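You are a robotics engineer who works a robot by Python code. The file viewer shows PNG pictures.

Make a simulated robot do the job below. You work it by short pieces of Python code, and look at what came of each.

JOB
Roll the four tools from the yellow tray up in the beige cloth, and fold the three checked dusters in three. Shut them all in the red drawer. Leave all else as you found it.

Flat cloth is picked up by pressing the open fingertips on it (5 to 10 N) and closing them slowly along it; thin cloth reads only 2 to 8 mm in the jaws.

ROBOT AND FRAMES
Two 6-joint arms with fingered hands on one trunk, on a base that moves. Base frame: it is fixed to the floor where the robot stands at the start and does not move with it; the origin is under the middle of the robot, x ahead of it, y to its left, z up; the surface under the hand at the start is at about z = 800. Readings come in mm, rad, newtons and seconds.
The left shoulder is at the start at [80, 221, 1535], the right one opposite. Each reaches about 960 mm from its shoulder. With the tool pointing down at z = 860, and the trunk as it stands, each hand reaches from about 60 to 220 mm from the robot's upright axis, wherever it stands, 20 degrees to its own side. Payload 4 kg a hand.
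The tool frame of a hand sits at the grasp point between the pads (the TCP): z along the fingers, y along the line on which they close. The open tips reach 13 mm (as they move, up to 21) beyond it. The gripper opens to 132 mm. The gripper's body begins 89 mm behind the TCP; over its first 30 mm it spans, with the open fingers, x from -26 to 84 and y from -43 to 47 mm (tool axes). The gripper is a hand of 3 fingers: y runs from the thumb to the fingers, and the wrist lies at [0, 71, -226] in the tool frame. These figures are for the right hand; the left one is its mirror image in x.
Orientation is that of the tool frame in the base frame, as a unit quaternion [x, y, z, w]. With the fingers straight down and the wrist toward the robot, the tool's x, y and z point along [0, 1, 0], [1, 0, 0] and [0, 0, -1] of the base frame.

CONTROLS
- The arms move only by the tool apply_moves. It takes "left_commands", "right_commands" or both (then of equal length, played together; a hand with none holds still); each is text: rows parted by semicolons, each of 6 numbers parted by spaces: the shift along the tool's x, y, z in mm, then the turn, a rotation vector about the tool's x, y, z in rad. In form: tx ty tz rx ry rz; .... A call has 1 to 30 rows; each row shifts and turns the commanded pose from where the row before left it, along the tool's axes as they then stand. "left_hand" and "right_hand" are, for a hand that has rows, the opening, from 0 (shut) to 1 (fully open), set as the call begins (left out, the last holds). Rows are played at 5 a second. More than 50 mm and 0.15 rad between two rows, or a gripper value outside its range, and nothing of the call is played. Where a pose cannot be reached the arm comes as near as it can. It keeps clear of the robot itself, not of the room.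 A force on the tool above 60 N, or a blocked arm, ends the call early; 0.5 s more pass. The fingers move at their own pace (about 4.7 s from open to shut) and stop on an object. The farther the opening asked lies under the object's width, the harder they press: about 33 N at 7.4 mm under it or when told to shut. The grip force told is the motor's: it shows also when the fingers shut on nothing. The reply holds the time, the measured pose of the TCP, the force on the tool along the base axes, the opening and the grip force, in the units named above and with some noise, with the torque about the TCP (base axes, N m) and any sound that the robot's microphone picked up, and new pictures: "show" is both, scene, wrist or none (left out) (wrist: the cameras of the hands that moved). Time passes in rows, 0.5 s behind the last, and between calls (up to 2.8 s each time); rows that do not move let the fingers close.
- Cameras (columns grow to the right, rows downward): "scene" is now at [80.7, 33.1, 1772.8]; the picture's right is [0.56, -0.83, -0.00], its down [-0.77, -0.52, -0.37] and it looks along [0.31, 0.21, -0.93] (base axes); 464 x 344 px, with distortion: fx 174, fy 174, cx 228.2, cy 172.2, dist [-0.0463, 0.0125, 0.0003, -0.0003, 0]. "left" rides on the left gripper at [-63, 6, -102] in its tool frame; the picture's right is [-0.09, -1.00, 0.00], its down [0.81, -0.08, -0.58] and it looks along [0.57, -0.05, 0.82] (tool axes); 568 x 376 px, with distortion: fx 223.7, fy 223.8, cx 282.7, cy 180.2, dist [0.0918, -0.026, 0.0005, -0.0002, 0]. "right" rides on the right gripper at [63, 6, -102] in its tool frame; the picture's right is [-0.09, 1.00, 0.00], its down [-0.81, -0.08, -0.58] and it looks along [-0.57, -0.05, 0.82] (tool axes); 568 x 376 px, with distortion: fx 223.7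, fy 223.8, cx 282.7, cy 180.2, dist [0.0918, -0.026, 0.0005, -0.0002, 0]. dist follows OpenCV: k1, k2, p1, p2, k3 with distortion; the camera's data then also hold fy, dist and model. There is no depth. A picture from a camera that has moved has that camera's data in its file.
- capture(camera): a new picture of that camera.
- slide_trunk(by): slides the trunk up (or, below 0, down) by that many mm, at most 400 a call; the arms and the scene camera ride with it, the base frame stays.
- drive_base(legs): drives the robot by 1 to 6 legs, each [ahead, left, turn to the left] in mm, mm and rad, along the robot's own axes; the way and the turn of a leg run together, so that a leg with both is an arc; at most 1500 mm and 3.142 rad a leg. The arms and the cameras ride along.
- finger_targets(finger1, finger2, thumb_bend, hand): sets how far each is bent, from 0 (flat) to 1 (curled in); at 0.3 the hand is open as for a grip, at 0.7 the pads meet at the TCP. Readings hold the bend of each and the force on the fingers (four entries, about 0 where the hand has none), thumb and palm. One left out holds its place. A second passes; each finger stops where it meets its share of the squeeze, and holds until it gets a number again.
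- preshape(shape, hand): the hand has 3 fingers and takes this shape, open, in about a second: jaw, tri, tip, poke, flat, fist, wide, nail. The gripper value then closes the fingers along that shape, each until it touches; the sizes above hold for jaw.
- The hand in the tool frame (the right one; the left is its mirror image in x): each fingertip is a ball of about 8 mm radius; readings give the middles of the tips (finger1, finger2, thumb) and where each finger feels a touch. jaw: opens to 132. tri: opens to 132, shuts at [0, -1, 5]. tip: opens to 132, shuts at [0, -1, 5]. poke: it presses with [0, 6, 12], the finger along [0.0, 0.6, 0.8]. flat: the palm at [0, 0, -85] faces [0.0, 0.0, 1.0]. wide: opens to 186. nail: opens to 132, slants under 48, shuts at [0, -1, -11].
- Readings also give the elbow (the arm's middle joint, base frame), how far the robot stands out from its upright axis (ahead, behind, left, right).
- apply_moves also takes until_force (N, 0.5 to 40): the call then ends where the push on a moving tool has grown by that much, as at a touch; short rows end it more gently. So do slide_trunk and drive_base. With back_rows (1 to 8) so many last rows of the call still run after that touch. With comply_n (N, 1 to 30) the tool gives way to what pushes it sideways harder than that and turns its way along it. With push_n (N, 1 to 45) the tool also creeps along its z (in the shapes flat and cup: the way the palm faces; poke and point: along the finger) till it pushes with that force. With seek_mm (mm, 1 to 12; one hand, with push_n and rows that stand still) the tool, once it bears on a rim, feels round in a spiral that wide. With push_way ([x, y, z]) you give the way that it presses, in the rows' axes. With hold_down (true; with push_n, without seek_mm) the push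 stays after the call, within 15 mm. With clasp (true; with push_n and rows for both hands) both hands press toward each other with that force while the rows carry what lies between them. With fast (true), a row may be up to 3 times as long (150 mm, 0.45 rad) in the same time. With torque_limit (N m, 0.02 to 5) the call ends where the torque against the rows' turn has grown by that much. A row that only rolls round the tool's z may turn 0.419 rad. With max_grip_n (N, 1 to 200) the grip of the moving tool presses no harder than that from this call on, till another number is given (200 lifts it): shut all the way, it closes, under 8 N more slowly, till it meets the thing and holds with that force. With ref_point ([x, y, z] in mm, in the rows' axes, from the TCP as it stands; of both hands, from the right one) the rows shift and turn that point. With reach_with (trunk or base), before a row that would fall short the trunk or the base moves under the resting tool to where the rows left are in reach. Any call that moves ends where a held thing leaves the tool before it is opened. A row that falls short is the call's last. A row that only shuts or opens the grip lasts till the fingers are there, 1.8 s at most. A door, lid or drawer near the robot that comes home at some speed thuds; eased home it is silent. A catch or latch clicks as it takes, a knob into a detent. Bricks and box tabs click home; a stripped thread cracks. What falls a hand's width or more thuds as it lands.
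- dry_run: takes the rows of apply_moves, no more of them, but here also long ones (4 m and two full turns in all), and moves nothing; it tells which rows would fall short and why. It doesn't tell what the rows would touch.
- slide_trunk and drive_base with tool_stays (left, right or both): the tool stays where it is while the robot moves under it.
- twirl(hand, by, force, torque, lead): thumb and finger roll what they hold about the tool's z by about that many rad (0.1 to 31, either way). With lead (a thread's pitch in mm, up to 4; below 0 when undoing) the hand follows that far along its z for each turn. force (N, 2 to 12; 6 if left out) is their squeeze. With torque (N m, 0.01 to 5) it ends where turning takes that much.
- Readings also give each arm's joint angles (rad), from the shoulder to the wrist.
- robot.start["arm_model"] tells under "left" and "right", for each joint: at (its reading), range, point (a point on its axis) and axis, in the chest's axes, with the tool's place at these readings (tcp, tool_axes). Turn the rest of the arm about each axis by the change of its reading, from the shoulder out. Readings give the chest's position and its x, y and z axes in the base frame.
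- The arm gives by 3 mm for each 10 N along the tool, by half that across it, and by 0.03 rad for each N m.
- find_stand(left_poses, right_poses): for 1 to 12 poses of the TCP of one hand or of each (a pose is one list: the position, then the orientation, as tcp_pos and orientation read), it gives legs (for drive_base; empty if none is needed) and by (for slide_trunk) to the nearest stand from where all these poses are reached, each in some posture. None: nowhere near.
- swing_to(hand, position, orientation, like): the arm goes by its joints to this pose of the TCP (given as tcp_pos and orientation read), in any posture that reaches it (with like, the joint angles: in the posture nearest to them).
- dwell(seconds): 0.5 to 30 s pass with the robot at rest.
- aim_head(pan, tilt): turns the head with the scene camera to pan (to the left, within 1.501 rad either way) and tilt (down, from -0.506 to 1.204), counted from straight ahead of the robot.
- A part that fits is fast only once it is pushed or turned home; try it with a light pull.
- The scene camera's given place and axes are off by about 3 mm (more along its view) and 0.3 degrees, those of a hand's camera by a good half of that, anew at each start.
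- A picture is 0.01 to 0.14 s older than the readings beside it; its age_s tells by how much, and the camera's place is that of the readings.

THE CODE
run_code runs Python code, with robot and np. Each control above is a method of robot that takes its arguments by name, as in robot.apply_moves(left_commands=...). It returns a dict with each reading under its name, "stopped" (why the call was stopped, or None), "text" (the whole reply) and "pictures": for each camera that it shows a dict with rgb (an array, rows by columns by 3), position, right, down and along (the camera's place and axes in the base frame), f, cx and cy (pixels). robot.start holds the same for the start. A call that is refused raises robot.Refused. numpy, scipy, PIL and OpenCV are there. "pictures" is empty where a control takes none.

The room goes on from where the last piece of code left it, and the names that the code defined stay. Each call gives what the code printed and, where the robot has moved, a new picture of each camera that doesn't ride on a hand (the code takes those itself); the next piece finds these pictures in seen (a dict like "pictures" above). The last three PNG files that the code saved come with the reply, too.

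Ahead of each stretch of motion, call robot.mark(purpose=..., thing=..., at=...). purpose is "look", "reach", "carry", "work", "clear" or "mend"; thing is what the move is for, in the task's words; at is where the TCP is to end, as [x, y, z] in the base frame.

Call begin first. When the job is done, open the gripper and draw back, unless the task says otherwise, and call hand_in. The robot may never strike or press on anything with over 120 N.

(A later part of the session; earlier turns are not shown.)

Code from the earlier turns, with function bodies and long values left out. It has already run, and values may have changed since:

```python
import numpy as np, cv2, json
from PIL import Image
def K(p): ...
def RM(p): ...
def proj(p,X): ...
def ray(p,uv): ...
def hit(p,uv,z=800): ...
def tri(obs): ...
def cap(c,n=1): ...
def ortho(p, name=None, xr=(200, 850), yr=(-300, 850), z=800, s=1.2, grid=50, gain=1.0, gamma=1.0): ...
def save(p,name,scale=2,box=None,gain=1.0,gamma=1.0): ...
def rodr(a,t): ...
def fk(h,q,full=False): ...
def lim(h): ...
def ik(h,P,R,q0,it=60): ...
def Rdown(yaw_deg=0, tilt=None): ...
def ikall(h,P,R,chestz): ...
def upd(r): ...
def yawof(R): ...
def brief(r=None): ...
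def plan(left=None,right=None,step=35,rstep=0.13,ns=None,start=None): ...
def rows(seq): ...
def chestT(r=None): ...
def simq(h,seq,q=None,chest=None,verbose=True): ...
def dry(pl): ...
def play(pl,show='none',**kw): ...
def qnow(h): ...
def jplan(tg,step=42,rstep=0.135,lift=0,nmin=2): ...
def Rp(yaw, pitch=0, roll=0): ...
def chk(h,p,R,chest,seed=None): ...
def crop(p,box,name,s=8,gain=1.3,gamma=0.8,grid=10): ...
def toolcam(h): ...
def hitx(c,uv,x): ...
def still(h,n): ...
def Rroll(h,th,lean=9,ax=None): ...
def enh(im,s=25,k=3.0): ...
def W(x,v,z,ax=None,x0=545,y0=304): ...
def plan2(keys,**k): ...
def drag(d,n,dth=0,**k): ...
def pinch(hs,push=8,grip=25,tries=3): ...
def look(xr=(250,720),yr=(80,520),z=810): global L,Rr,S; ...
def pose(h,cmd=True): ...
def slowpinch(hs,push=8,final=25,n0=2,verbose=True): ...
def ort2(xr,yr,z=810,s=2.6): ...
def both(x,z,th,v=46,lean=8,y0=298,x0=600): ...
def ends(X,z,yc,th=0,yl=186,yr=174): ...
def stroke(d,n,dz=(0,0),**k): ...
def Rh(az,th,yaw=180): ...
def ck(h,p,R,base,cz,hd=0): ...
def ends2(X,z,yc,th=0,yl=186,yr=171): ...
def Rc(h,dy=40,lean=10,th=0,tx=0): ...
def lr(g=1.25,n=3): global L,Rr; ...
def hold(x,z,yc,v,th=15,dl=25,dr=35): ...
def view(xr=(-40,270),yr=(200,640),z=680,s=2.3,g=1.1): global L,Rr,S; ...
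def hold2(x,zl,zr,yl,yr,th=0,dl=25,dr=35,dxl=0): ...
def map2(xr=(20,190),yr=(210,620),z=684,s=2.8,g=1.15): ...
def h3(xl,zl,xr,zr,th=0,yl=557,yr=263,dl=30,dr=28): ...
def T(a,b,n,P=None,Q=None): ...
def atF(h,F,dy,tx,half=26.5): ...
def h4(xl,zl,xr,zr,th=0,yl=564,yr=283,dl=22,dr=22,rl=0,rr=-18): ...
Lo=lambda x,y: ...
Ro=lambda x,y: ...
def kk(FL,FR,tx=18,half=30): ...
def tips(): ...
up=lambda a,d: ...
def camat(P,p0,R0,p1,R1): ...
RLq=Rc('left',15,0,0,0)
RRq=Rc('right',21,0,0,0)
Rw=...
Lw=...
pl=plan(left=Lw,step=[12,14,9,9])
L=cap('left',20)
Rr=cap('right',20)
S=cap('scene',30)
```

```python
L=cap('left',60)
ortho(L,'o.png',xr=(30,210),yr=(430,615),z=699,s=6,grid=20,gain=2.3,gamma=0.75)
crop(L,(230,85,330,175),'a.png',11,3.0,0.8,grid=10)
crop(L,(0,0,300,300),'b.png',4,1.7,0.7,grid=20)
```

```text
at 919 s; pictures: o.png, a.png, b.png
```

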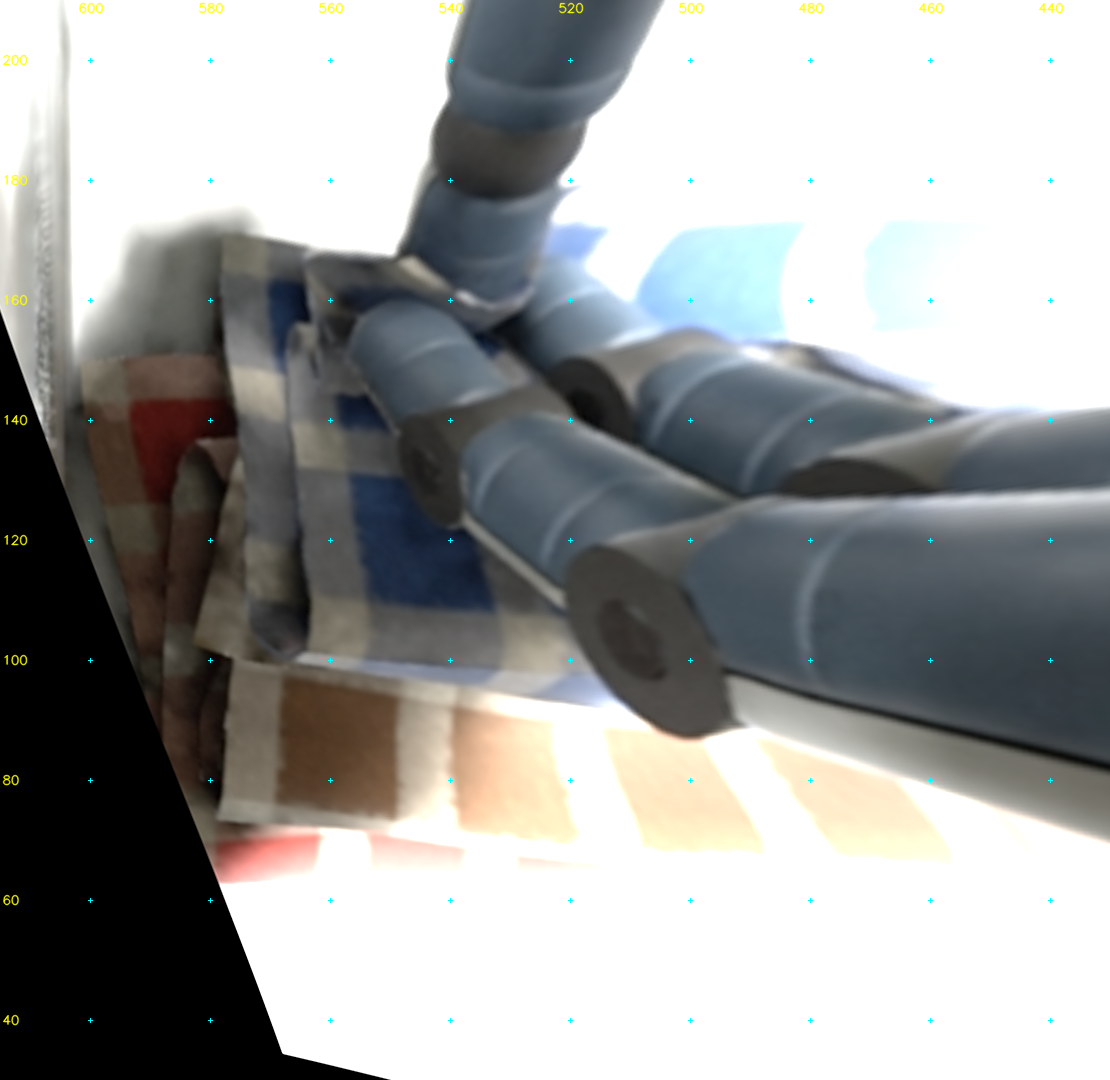

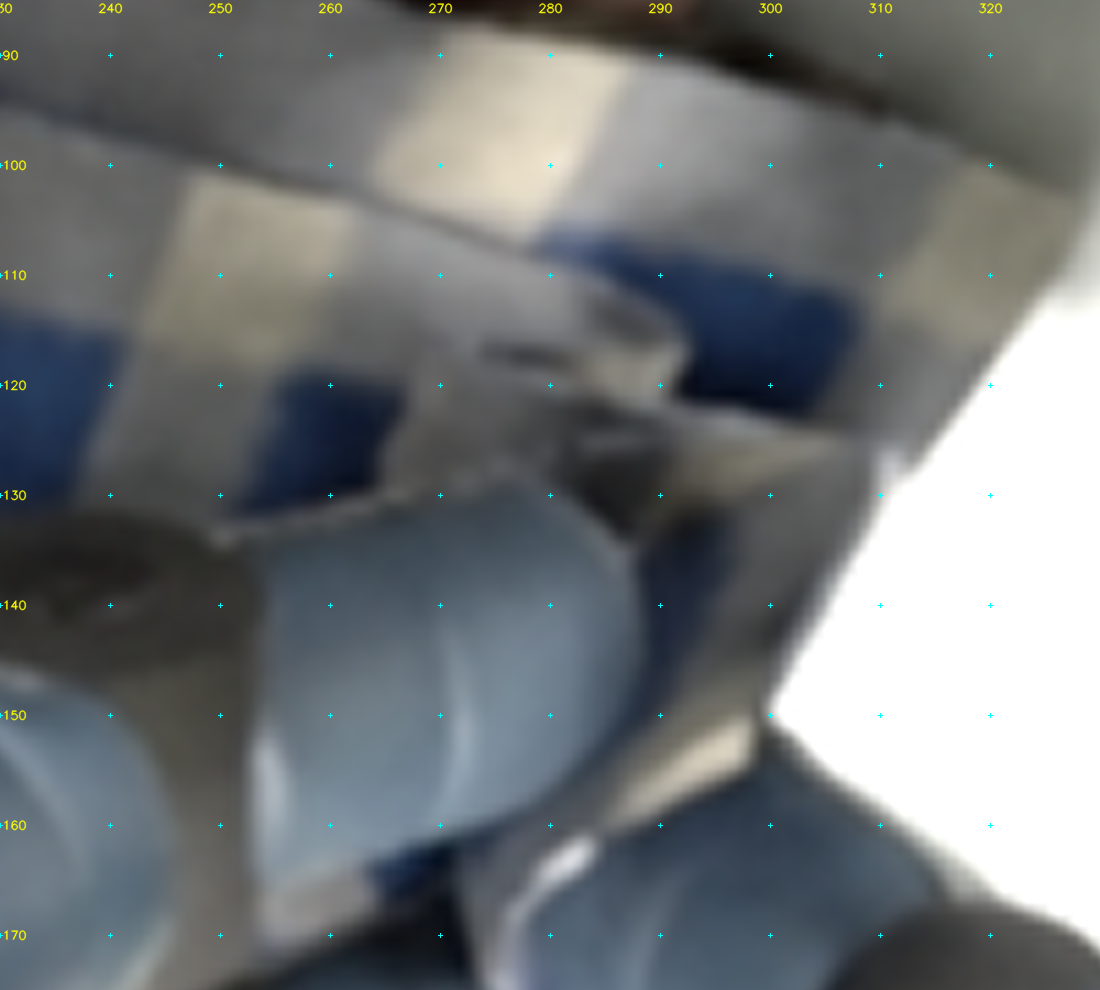

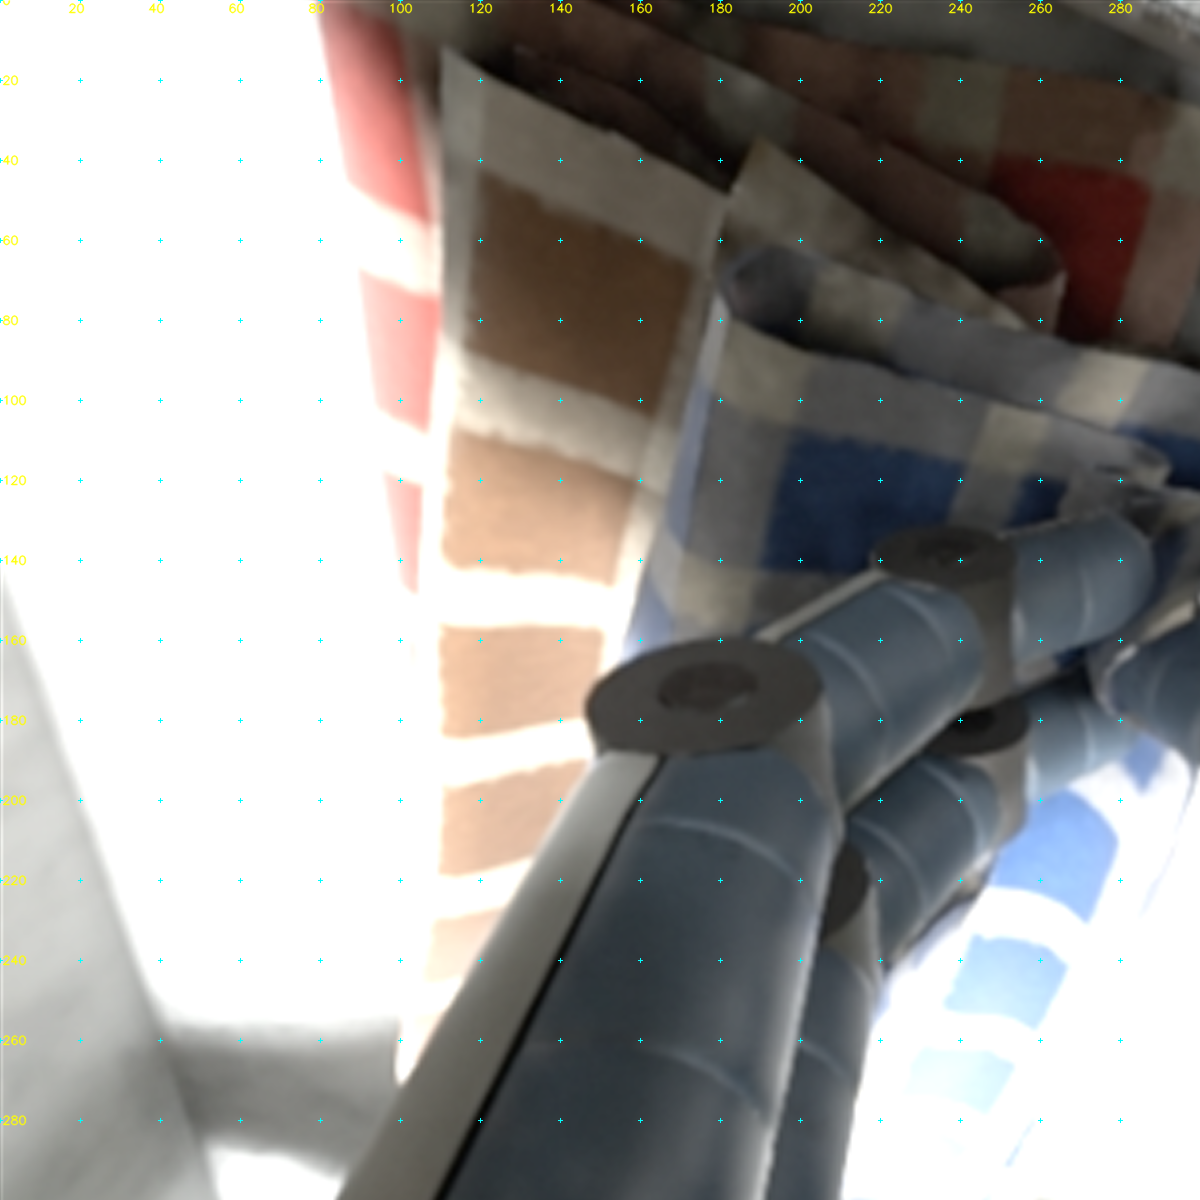

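```python
def showk(K):
    for q in K:
        if isinstance(q,dict):
            print('   ',[(h,np.round(q[h][0]).tolist(),round(yawof(q[h][1])),np.round(q[h][1][:,2],2).tolist()) for h in q])
        else: print('   ',type(q), np.round(q[0]) if isinstance(q,(tuple,list)) else q)
for n in ('ks','path','P1','P2','P3','PB','A','B'):
    try: print(n); showk(globals()[n])
    except Exception as e: print('  err',e)
print(robot.start['text'][:1500])
```

```text
ks
    [('left', [361, 532, 846], -138, [-0.02, -0.01, -1.0]), ('right', [367, 265, 830], 165, [-0.02, 0.01, -1.0])]
    [('left', [365, 552, 905], -144, [0.05, 0.0, -1.0]), ('right', [365, 264, 897], 160, [0.05, 0.0, -1.0])]
    [('left', [345, 555, 1030], -147, [0.14, 0.0, -0.99]), ('right', [345, 264, 1022], 158, [0.14, 0.0, -0.99])]
    [('left', [290, 556, 1090], -150, [0.17, 0.0, -0.98]), ('right', [290, 264, 1082], 155, [0.17, 0.0, -0.98])]
    [('left', [165, 556, 1080], -150, [0.17, 0.0, -0.98]), ('right', [165, 264, 1072], 155, [0.17, 0.0, -0.98])]
path
    [('left', [112, 557, 976], -150, [0.09, 0.0, -1.0]), ('right', [132, 263, 950], 152, [0.09, 0.0, -1.0])]
    [('left', [95, 557, 945], -150, [0.05, 0.0, -1.0]), ('right', [112, 263, 920], 152, [0.05, 0.0, -1.0])]
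    [('left', [45, 557, 890], -150, [0.0, 0.0, -1.0]), ('right', [55, 263, 866], 152, [0.0, 0.0, -1.0])]
    [('left', [0, 557, 846], -150, [0.0, 0.0, -1.0]), ('right', [6, 263, 822], 152, [0.0, 0.0, -1.0])]
    [('left', [42, 557, 842], -150, [0.0, 0.0, -1.0]), ('right', [46, 263, 816], 152, [0.0, 0.0, -1.0])]
    [('left', [105, 557, 794], -150, [0.0, 0.0, -1.0]), ('right', [105, 263, 770], 152, [0.0, 0.0, -1.0])]
    [('left', [138, 557, 762], -150, [0.0, 0.0, -1.0]), ('right', [140, 263, 740], 152, [0.0, 0.0, -1.0])]
    [('left', [122, 557, 738], -150, [0.0, 0.0, -1.0]), ('right', [126, 263, 722], 152, [0.0, 0.0, -1.0])]
    [('left', [76, 557, 715], -150, [0.0, 0.0, -1.0]), ('right', [92, 263, 715], 152, [0.0, 0.0, -1.0])]
P1
    [('left', [133, 563, 980], -158, [0.0, 0.0, -1.0]), ('right', [110, 285, 951], 155, [-0.13, -0.28, -0.95])]
    [('left', [132, 563, 965], -158, [0.0, 0.0, -1.0]), ('right', [109, 285, 938], 155, [-0.13, -0.28, -0.95])]
    [('left', [104, 563, 939], -158, [0.0, 0.0, -1.0]), ('right', [82, 285, 912], 155, [-0.13, -0.28, -0.95])]
    [('left', [56, 563, 900], -158, [0.0, 0.0, -1.0]), ('right', [42, 285, 875], 155, [-0.13, -0.28, -0.95])]
    [('left', [10, 563, 866], -158, [0.0, 0.0, -1.0]), ('right', [0, 285, 844], 155, [-0.13, -0.28, -0.95])]
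P2
    [('left', [16, 562, 850], -158, [0.0, 0.0, -1.0]), ('right', [6, 286, 810], 155, [-0.12, -0.25, -0.96])]
    [('left', [58, 562, 836], -158, [0.0, 0.0, -1.0]), ('right', [48, 286, 794], 155, [-0.1, -0.22, -0.97])]
    [('left', [92, 562, 806], -158, [0.0, 0.0, -1.0]), ('right', [78, 286, 768], 155, [-0.09, -0.19, -0.98])]
    [('left', [120, 562, 782], -158, [0.0, 0.0, -1.0]), ('right', [104, 286, 748], 155, [-0.07, -0.16, -0.98])]
P3
    [('left', [122, 560, 760], -158, [0.0, 0.0, -1.0]), ('right', [112, 282, 742], 155, [-0.06, -0.13, -0.99])]
    [('left', [98, 560, 738], -158, [0.0, 0.0, -1.0]), ('right', [96, 282, 736], 155, [-0.03, -0.06, -1.0])]
    [('left', [78, 560, 730], -158, [0.0, 0.0, -1.0]), ('right', [82, 282, 733], 155, [0.0, 0.0, -1.0])]
PB
    [('left', [104, 562, 822], -158, [0.0, 0.0, -1.0]), ('right', [90, 286, 796], 155, [-0.1, -0.22, -0.97])]
    [('left', [52, 562, 868], -158, [0.0, 0.0, -1.0]), ('right', [36, 286, 842], 155, [-0.12, -0.25, -0.96])]
    [('left', [10, 562, 864], -158, [0.0, 0.0, -1.0]), ('right', [-4, 286, 838], 155, [-0.12, -0.25, -0.96])]
A
    <class 'tuple'> 270
    <class 'tuple'> 275
    <class 'tuple'> 289
    <class 'tuple'> 306
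    <class 'tuple'> 321
    <class 'tuple'> 334
    <class 'tuple'> 343
    <class 'tuple'> 352
    <class 'tuple'> 360
B
    <class 'tuple'> 294.0
    <class 'tuple'> 289
    <class 'tuple'> 284.0
    <class 'tuple'> 278.0
    <class 'tuple'> 273
    <class 'tuple'> 267
    <class 'tuple'> 260.0
    <class 'tuple'> 254.0
    <class 'tuple'> 249
clock: 0.0
left_tcp_pos: [477.4, 222.0, 835.9]
left_orientation: [0.706, 0.708, -0.001, 0.001]
left_ft_force: [0.0, 0.0, 0.0]
left_wrist_torque: [0.0, 0.0, 0.0]
left_opening: 131.9
left_grasp_force: 0.0
left_shape: jaw
left_bend: [0.3, 0.3, 0.3]
left_finger forces: [0.0, 0.0, 0.0, 0.1, 0.1, 0.1]
left_fingertips: [[-11.9, 74.6, 4.4], [11.7, 73.9, 4.8], [-0.4, -75.1, 4.3]]
left_joint angles: [0.002, 0.295, 0.0, 1.018, 0.002, -2.007, 0.0]
left_elbow: [225.0, 221.0, 1187.0]
right_tcp_pos: [336.7, 48.4, 836.0]
right_orientation: [0.707, 0.707, 0.0, -0.001]
right_ft_force: [0.0, 0.0, 0.0]
right_wrist_torque: [0.0, 0.0, 0.0]
right_opening: 131.9
right_grasp_force: 0.0
right_shape: jaw
right_bend: [0.3, 0.3, 0.3]
right_finger forces: [0.0, 0.0, 0.0, 0.0, 0.0, 0.0]
right_fingertips: [[11.4, 74.6, 4.1], [-11.5, 74.0, 4.9], [0.0, -75.2, 4.3]]
right_joint angles: [-0.689, 0.154, 0.0, 1.208, 0.449, -1.902, 0.719]
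right_elbow: [153.0, -160.0, 1170.0]
trunk travel left (down, up): [-788.0, 52.0]
robot x, y, heading: [2.8, 4.0, 0.001]
stands out: [600.0, 290.0, 290.0, 320.0]
chest position: [3.3, 0.9, 1535.1]
chest axes: [[1.0, 0.0, -0.0022], [0.0, 1.0, -0.0006], [0.0022, 0.0006, 1.0]]
head pan, tilt: [0.6, 1.189]
at 919 s; pictures: none, as the robot has not moved
```

```python
def K(xl,zl,xr,zr,yl,yr,th=0,dl=15,dr=21): return {'left':([xl,yl,zl],Rc('left',dl,0,th)),'right':([xr,yr,zr],Rc('right',dr,0,th))}
peel=[K(140,765,135,760,542,291),K(118,815,112,805,542,291,0,15,25),K(150,900,148,888,542,291,0,15,28),K(170,985,170,973,548,297,5,15,28)]
over=[K(260,975,260,966,600,349,10,12,24),K(380,925,380,918,635,384,18,10,18),K(470,880,470,875,640,389,25,10,15),K(530,840,530,838,640,389,30,10,15)]
pl=plan2(peel+over,step=45); print(len(pl['left'])-1); dry(pl)
for h in ('left','right'): simq(h,pl[h])
```

```text
20
every row is in reach
left fingertips at the last pose, as now bent (base frame): [[525.0, 652.0, 832.0], [531.0, 629.0, 835.0], [536.0, 643.0, 840.0]]
right fingertips at the last pose, as now bent (base frame): [[525.0, 380.0, 829.0], [530.0, 403.0, 832.0], [540.0, 388.0, 838.0]]
left rows 20 worst err 0.3 min margin 0.34 end q [-0.23  0.75  0.53 -1.32 -0.34 -1.62]
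right rows 20 worst err 0.1 min margin 0.27 end q [-0.14  0.7   0.63 -1.16 -0.33 -1.74]
at 919 s; pictures: scene
```

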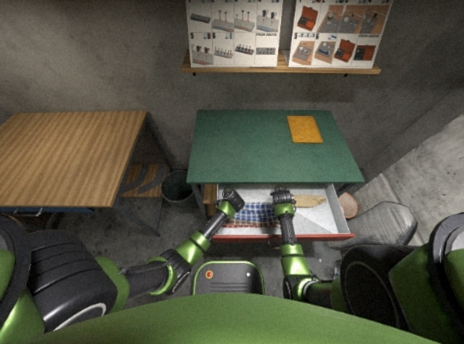

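```python
peel=[K(140,765,135,760,542,291),K(120,815,114,805,542,291,0,15,25),K(150,900,148,888,542,291,0,15,28),K(168,985,168,975,545,294,5,15,28),K(205,1040,205,1034,615,364,8,13,26)]
pl=plan2(peel,step=[20,22,28,35,40]); dry(pl)
robot.mark(purpose='mend',thing='blue checked duster (take it out for a clean two-corner grip)',at=[530,640,840])
r=play(pl); brief()
lr(1.2,10)
S=cap('scene',30); ortho(S,'o2.png',xr=(-20,330),yr=(170,700),z=692,s=2.2,grid=20,gain=1.1,gamma=0.9)
```

```text
every row is in reach
left fingertips at the last pose, as now bent (base frame): [[195.0, 627.0, 1033.0], [202.0, 604.0, 1033.0], [209.0, 618.0, 1036.0]]
right fingertips at the last pose, as now bent (base frame): [[194.0, 357.0, 1026.0], [205.0, 378.0, 1027.0], [213.0, 361.0, 1030.0]]
t 922.8 stopped None base [-307.8, 543.9, 0.004] chest z 1381.4
  left [202.8, 616.4, 1039.8] yaw -166.8 z [ 0.14 -0.   -0.99] F [-0.6, -0.4, -0.3] open 0.0 grip 24.8 ff [0.1, 0.0, 0.0, 0.1, 0.1, 0.0] q [-0.47  0.2   2.22 -0.48 -1.69 -2.67]
  right [204.4, 365.2, 1034.2] yaw 154.0 z [ 0.14 -0.01 -0.99] F [-0.7, 0.7, 0.0] open 0.0 grip 25.0 ff [0.1, 0.0, 0.0, 0.0, 0.1, 0.0] q [-0.21  0.14  2.29 -0.44 -1.68 -2.68]
  >> left joints allow a turn about the tool's z of: [0.349, -0.698]
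  >> right joints allow a turn about the tool's z of: [0.698, -0.349]
  >> stops so far: 1
at 925 s; pictures: scene, lr.png, o2.png
```

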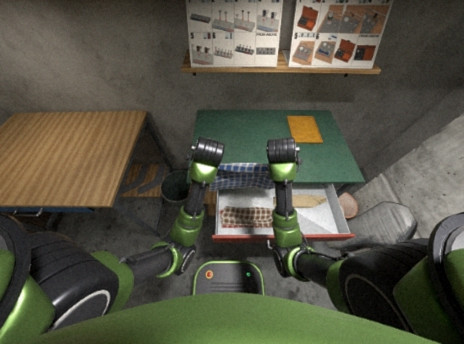

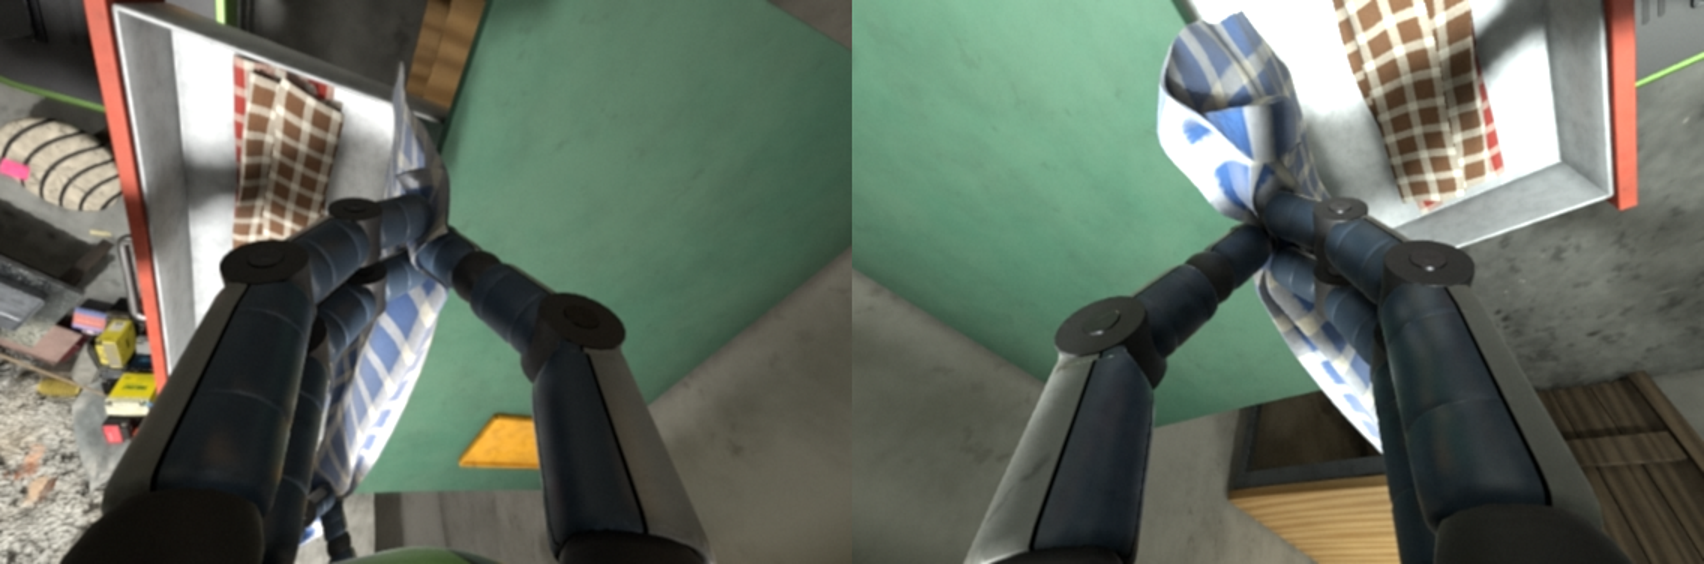

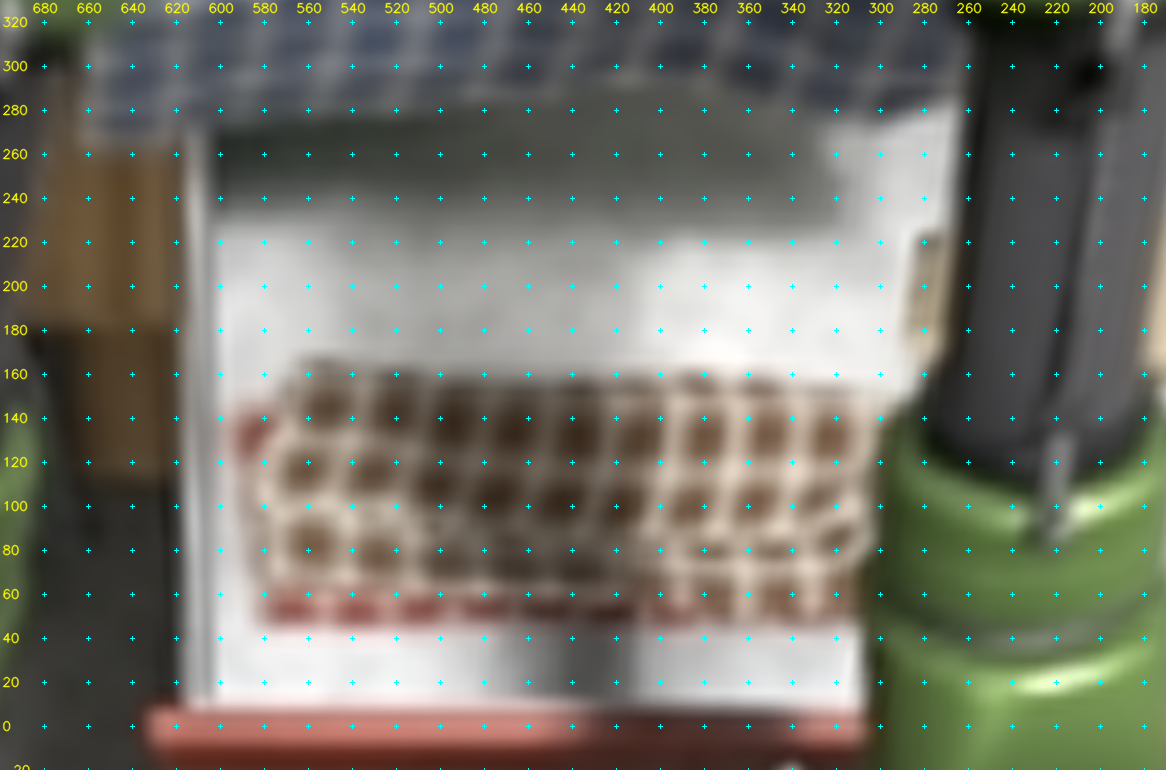

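```python
Lb1,Rb1=L,Rr
over=[K(300,985,300,978,632,381,12,12,22),K(390,915,390,908,640,389,18,10,18),K(470,865,470,860,640,389,25,10,15),K(535,828,535,826,640,389,30,10,15)]
pl=plan2(over,step=[32,30,26,22]); dry(pl)
r=play(pl); brief()
lr(1.2,10)
S=cap('scene',30); ortho(S,'o2.png',xr=(220,600),yr=(250,780),z=803,s=2.2,grid=20,gain=1.3,gamma=0.85)
```

```text
every row is in reach
left fingertips at the last pose, as now bent (base frame): [[531.0, 651.0, 819.0], [536.0, 628.0, 821.0], [542.0, 641.0, 827.0]]
right fingertips at the last pose, as now bent (base frame): [[530.0, 379.0, 817.0], [536.0, 403.0, 819.0], [545.0, 387.0, 826.0]]
t 929.4 stopped None base [-307.8, 543.9, 0.004] chest z 1381.4
  left [537.1, 639.0, 825.5] yaw -168.6 z [ 0.5  -0.   -0.87] F [-0.1, 0.1, -0.7] open 0.0 grip 25.0 ff [0.0, 0.1, 0.1, 0.1, 0.0, 0.1] q [-0.23  0.87  0.27 -1.75 -0.34 -1.16]
  right [537.4, 390.6, 825.0] yaw 162.4 z [ 0.5   0.   -0.87] F [-2.1, 0.0, 0.3] open 0.0 grip 25.2 ff [0.1, 0.0, 0.0, 0.1, 0.0, 0.0] q [-0.14  0.75  0.5  -1.4  -0.3  -1.49]
  >> left joints allow a turn about the tool's z of: [0.873, 0.0]
  >> right joints allow a turn about the tool's z of: [0.349, -0.175]
  >> stops so far: 1
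at 930 s; pictures: scene, lr.png, o2.png
```

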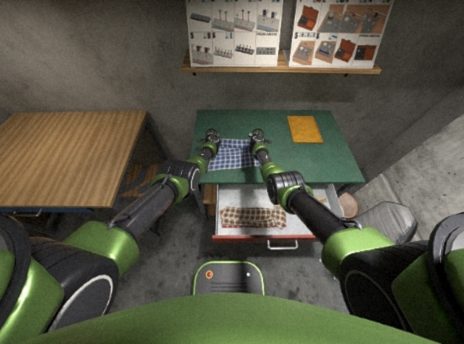

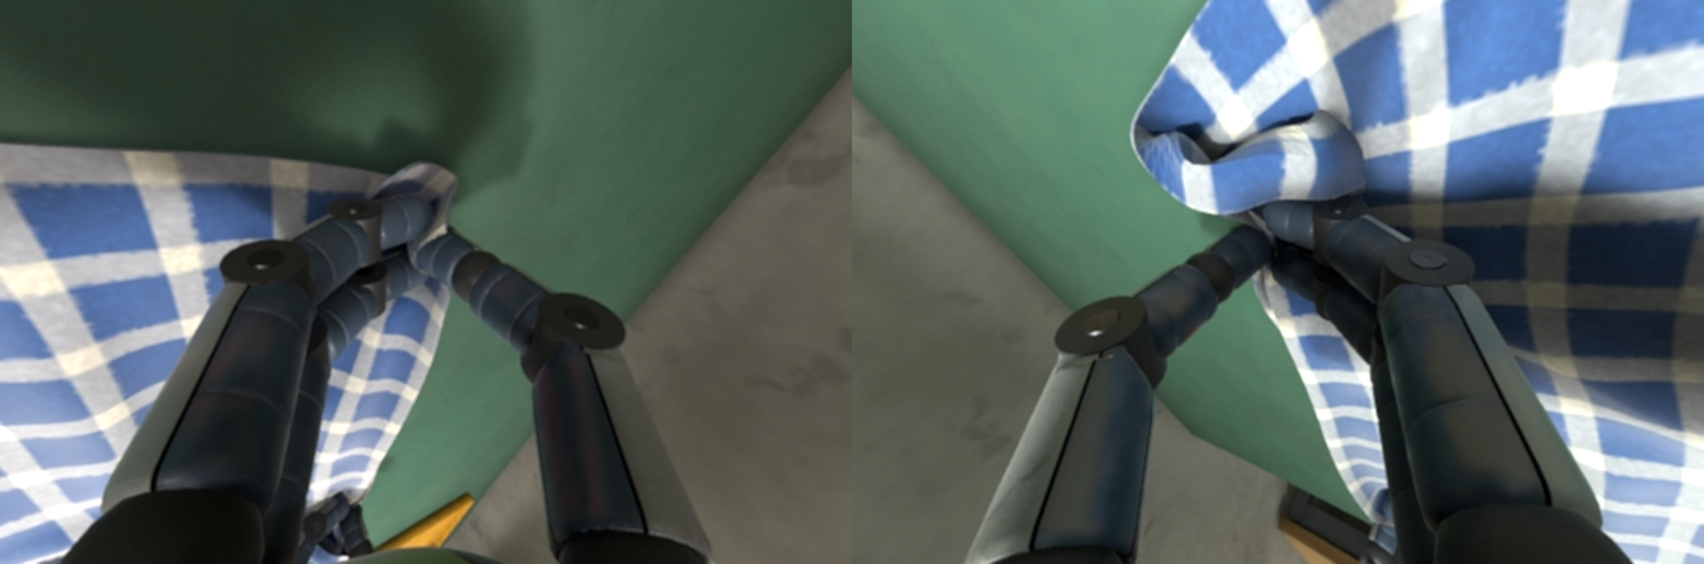

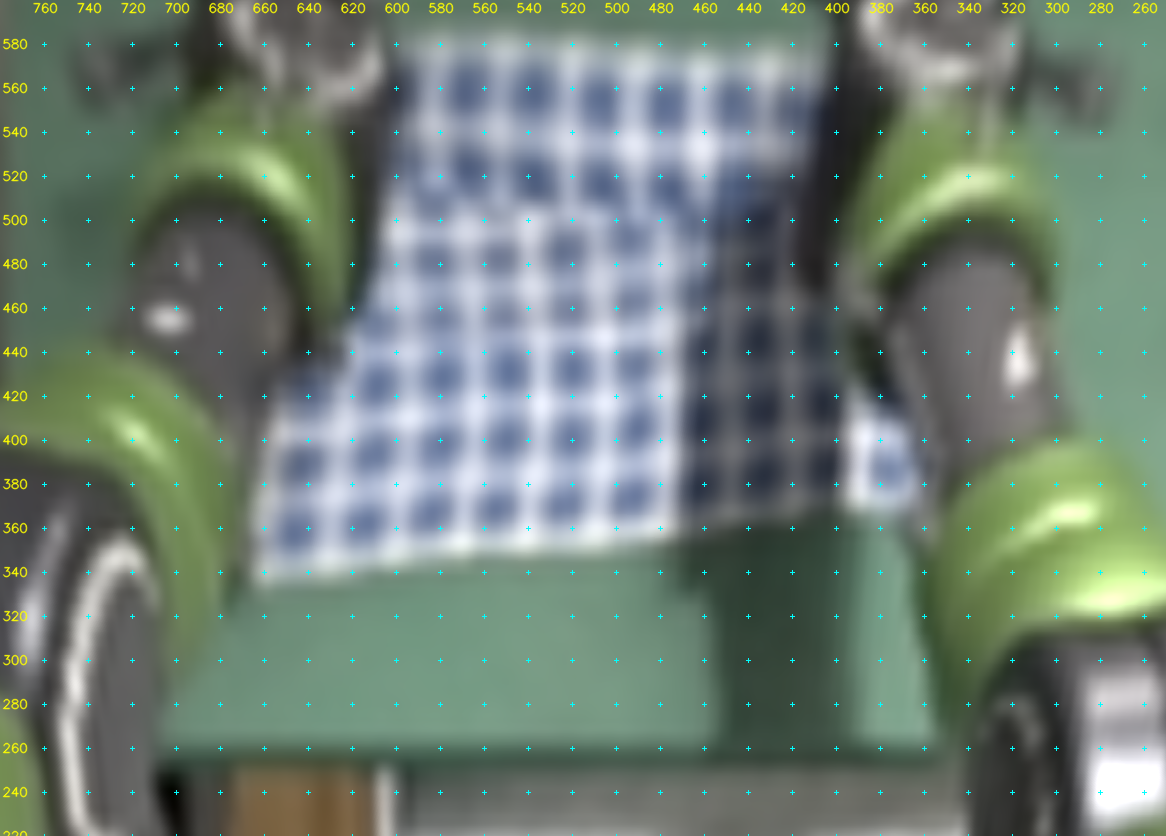

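```python
rel=[K(537,822,537,822,640,390,30,10,15),K(540,850,540,850,640,390,28,10,15),K(470,895,470,895,642,380,15,10,15),K(360,900,385,900,642,350,0,8,14)]
pl=plan2(rel,step=[10,12,35,40],ns=[3,None,None,None]); dry(pl)
robot.mark(purpose='clear',thing='blue checked duster',at=[360,642,900])
r=play(pl,left_hand=0.27,right_hand=0.27,max_grip_n=25); brief()
L=cap('left',20); Rr=cap('right',20); lr(1.2,10)
S=cap('scene',30); ortho(S,'o2.png',xr=(-20,620),yr=(170,760),z=802,s=1.7,grid=20,gain=1.3,gamma=0.85)
a=ortho(Lb1,None,xr=(20,200),yr=(200,620),z=690,s=2.8,grid=20,gain=1.2); b=ortho(Rb1,None,xr=(20,200),yr=(200,620),z=690,s=2.8,grid=20,gain=1.1)
Image.fromarray(np.vstack([a,b])).save('o.png')
```

```text
every row is in reach
left fingertips at the last pose, as now bent (base frame): [[350.0, 654.0, 898.0], [355.0, 630.0, 896.0], [363.0, 644.0, 899.0]]
right fingertips at the last pose, as now bent (base frame): [[374.0, 338.0, 896.0], [379.0, 361.0, 895.0], [391.0, 346.0, 896.0]]
t 933.4 stopped None base [-307.8, 543.9, 0.004] chest z 1380.8
  left [357.6, 642.7, 902.2] yaw -171.7 z [ 0.   -0.01 -1.  ] F [-0.6, -0.1, 0.4] open 35.1 grip 0.0 ff [0.0, 0.1, 0.1, 0.0, 0.0, 0.0] q [-0.25  0.44  1.46 -0.26 -1.24 -2.74]
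  right [383.2, 348.5, 901.5] yaw 166.0 z [ 0.  0. -1.] F [-0.2, 0.3, 1.1] open 36.5 grip 0.0 ff [0.1, 0.0, 0.1, 0.0, 0.1, 0.0] q [-0.08  0.47  1.41 -0.22 -1.2  -2.82]
  >> left joints allow a turn about the tool's z of: [0.175, -1.745]
  >> right joints allow a turn about the tool's z of: [1.92, -0.175]
  >> stops so far: 1
at 933 s; pictures: scene, lr.png, o2.png, o.png
```

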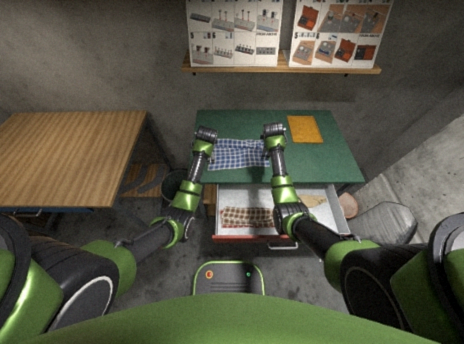

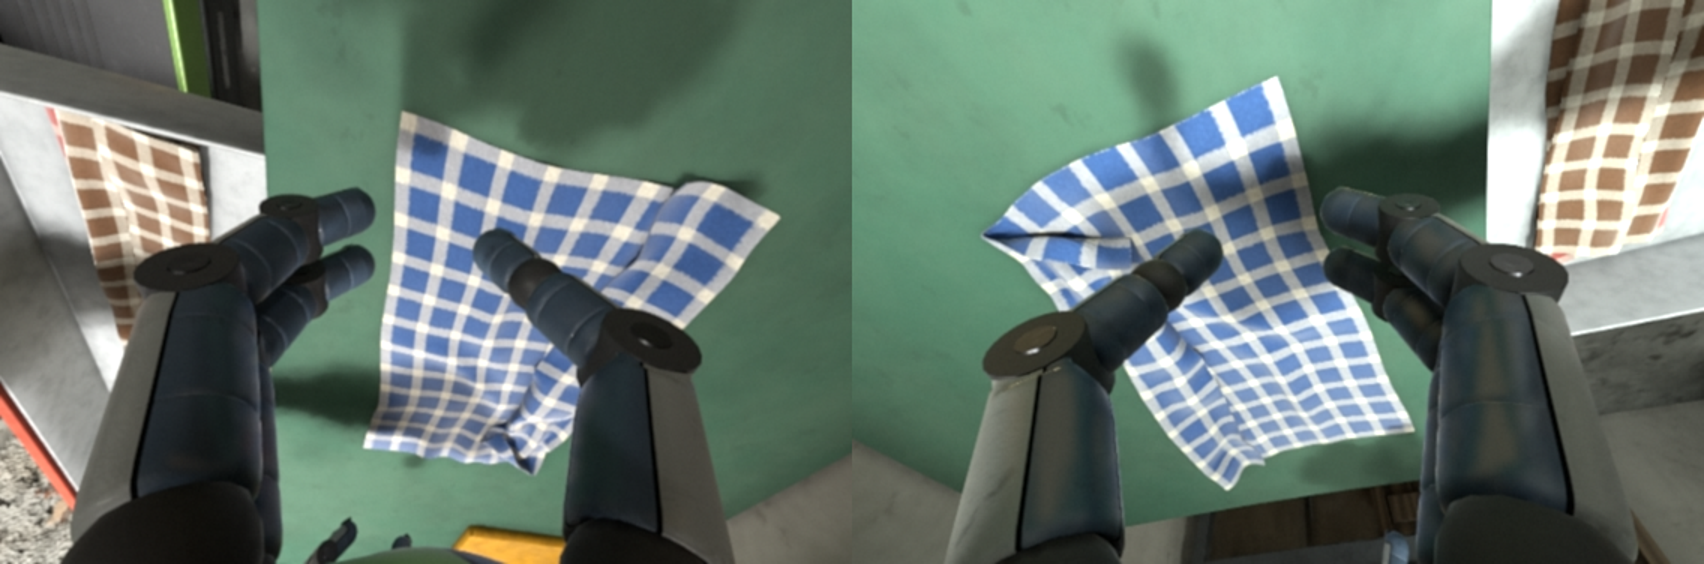

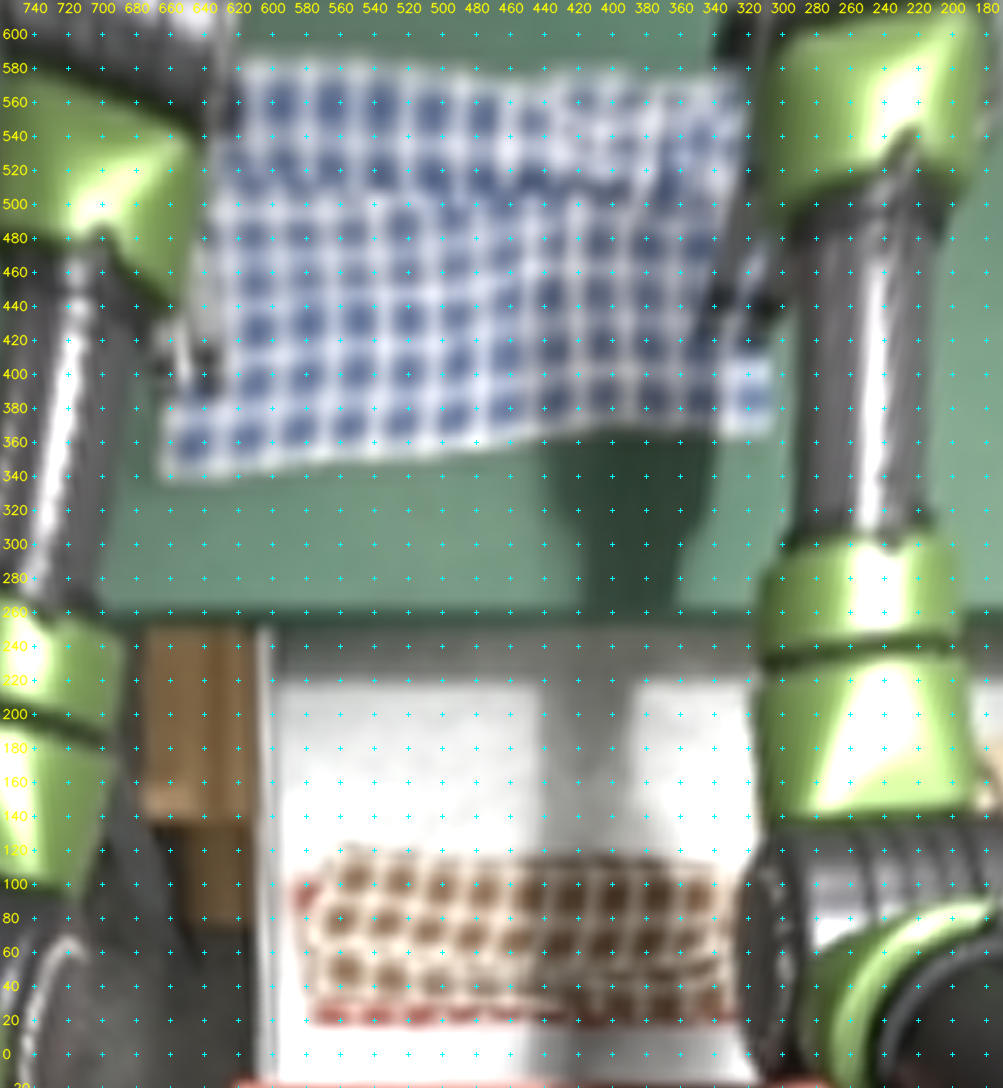

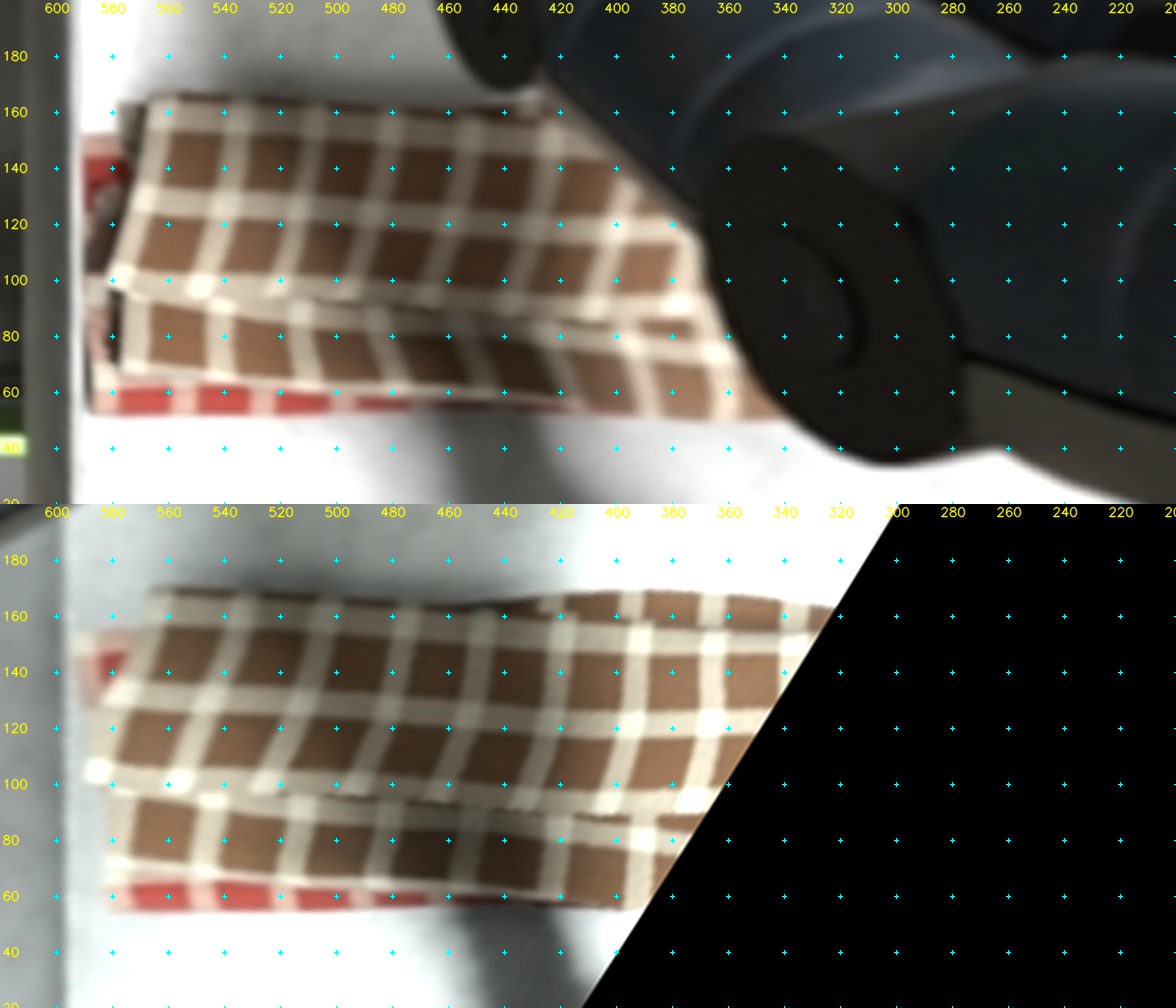

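```python
Lt,Rt=L,Rr
a=ortho(Lt,None,xr=(310,600),yr=(480,700),z=802,s=2.6,grid=20,gain=1.15); b=ortho(Rt,None,xr=(310,600),yr=(280,500),z=802,s=2.6,grid=20,gain=1.1)
Image.fromarray(np.hstack([a,b])).save('o.png')
T(((1413-852)/1.5,432/1.5),(401/1.5,112/1.5),'near-left corner',Rt,Lt)
T(((1278-852)/1.5,76/1.5),(364/1.5,447/1.5),'near-right corner',Rt,Lt)
hv=[{'left':([230,590,880],Rc('left',14,0,0,0)),'right':([240,315,880],Rc('right',20,0,0,0))},{'left':([92,540,845],Rc('left',20,0,0,0)),'right':([92,275,845],Rc('right',25,0,0,0))}]
pl=plan2(hv,step=40); dry(pl)
```

```text
Traceback (most recent call last):
  File "code274", line 4, in <module>
    T(((1413-852)/1.5,432/1.5),(401/1.5,112/1.5),'near-left corner',Rt,Lt)
    ~^^^^^^^^^^^^^^^^^^^^^^^^^^^^^^^^^^^^^^^^^^^^^^^^^^^^^^^^^^^^^^^^^^^^^
  File "code202", line 2, in T
    X,e=tri([(P or Rr,np.array(a,float)),(Q or L,np.array(b,float))]); print(n,np.round(X,0),np.round(e,1)); return X
        ~~~^^^^^^^^^^^^^^^^^^^^^^^^^^^^^^^^^^^^^^^^^^^^^^^^^^^^^^^^^^
  File "code2", line 27, in tri
    d=ray(p,uv)[0];M=np.eye(3)-np.outer(d,d);A+=M;b+=M@np.asarray(p['position'])
      ~~~^^^^^^
  File "code2", line 18, in ray
    n=cv2.undistortPointsIter(uv,K(p),np.asarray(p['dist'],float),None,None,(cv2.TERM_CRITERIA_COUNT|cv2.TERM_CRITERIA_EPS,50,1e-9)).reshape(-1,2)
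                                 ~^^^
TypeError: K() missing 5 required positional arguments: 'zl', 'xr', 'zr', 'yl', and 'yr'
at 933 s; pictures: o.png
```

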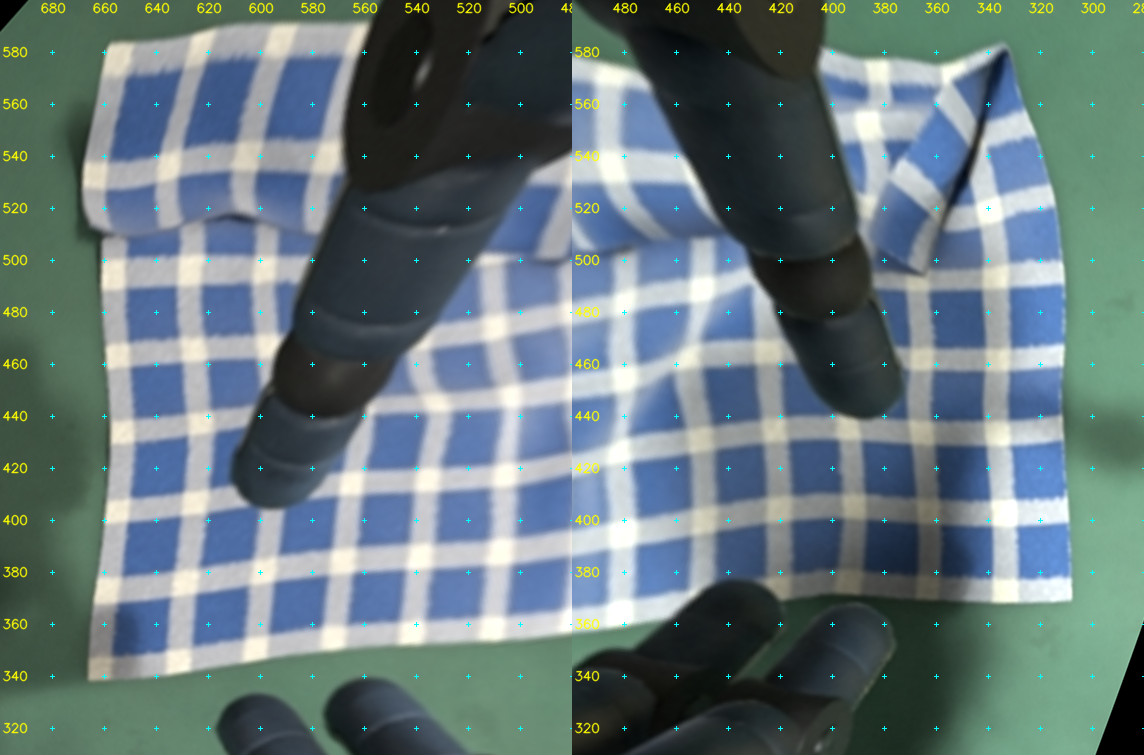

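```python
KP=K
def K(p): return np.array([[p['f'],0,p['cx']],[0,p.get('fy',p['f']),p['cy']],[0,0,1.]])
print(np.round(proj(Lt,hit(Lt,(100,50),802)),2))
T(((1413-852)/1.5,432/1.5),(401/1.5,112/1.5),'near-left corner',Rt,Lt)
T(((1278-852)/1.5,76/1.5),(364/1.5,447/1.5),'near-right corner',Rt,Lt)
hv=[{'left':([230,590,880],Rc('left',14,0,0,0)),'right':([240,315,880],Rc('right',20,0,0,0))},{'left':([92,540,845],Rc('left',20,0,0,0)),'right':([92,275,845],Rc('right',25,0,0,0))}]
pl=plan2(hv,step=40); dry(pl)
```

```text
[[100.03  50.02]]
near-left corner [340. 666. 804.] [1.1 2.2]
near-right corner [368. 309. 801.] [0.5 0.2]
every row is in reach
left fingertips at the last pose, as now bent (base frame): [[63.0, 543.0, 840.0], [71.0, 521.0, 839.0], [117.0, 550.0, 841.0]]
right fingertips at the last pose, as now bent (base frame): [[63.0, 274.0, 841.0], [73.0, 296.0, 840.0], [116.0, 262.0, 842.0]]
at 933 s; pictures: scene
```

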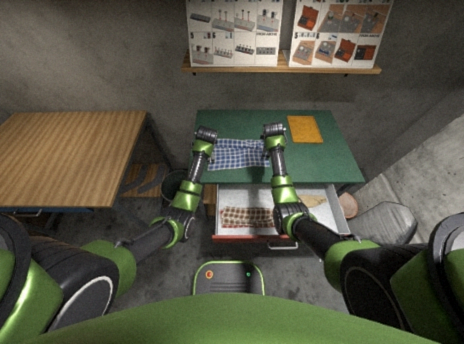

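```python
robot.mark(purpose='mend',thing='brown checked duster (top hem dragged back by the blue)',at=[92,540,845])
r=play(pl); brief()
view(xr=(-20,230),yr=(190,630),z=690,s=2.6,g=1.0)
crop(Rr,(200,20,360,200),'b.png',7,1.15,0.85)
```

```text
t 935.6 stopped None base [-307.8, 543.9, 0.004] chest z 1380.8
  left [91.4, 540.4, 845.2] yaw -160.3 z [-0.    0.01 -1.  ] F [-0.5, 0.1, 0.0] open 35.1 grip 0.0 ff [0.0, 0.0, 0.0, 0.0, 0.1, 0.0] q [-0.78 -0.05  1.93 -0.62 -1.54 -2.1 ]
  right [91.4, 273.6, 845.4] yaw 155.3 z [ 0. -0. -1.] F [-0.5, 1.0, 1.0] open 36.5 grip 0.1 ff [0.0, 0.1, 0.0, 0.0, 0.0, 0.0] q [ 0.08 -0.33  2.18 -0.24 -1.19 -2.78]
  >> left joints allow a turn about the tool's z of: [0.698, -0.698]
  >> right joints allow a turn about the tool's z of: [1.396, -0.175]
  >> stops so far: 1
at 936 s; pictures: scene, o2.png, lr.png, b.png
```

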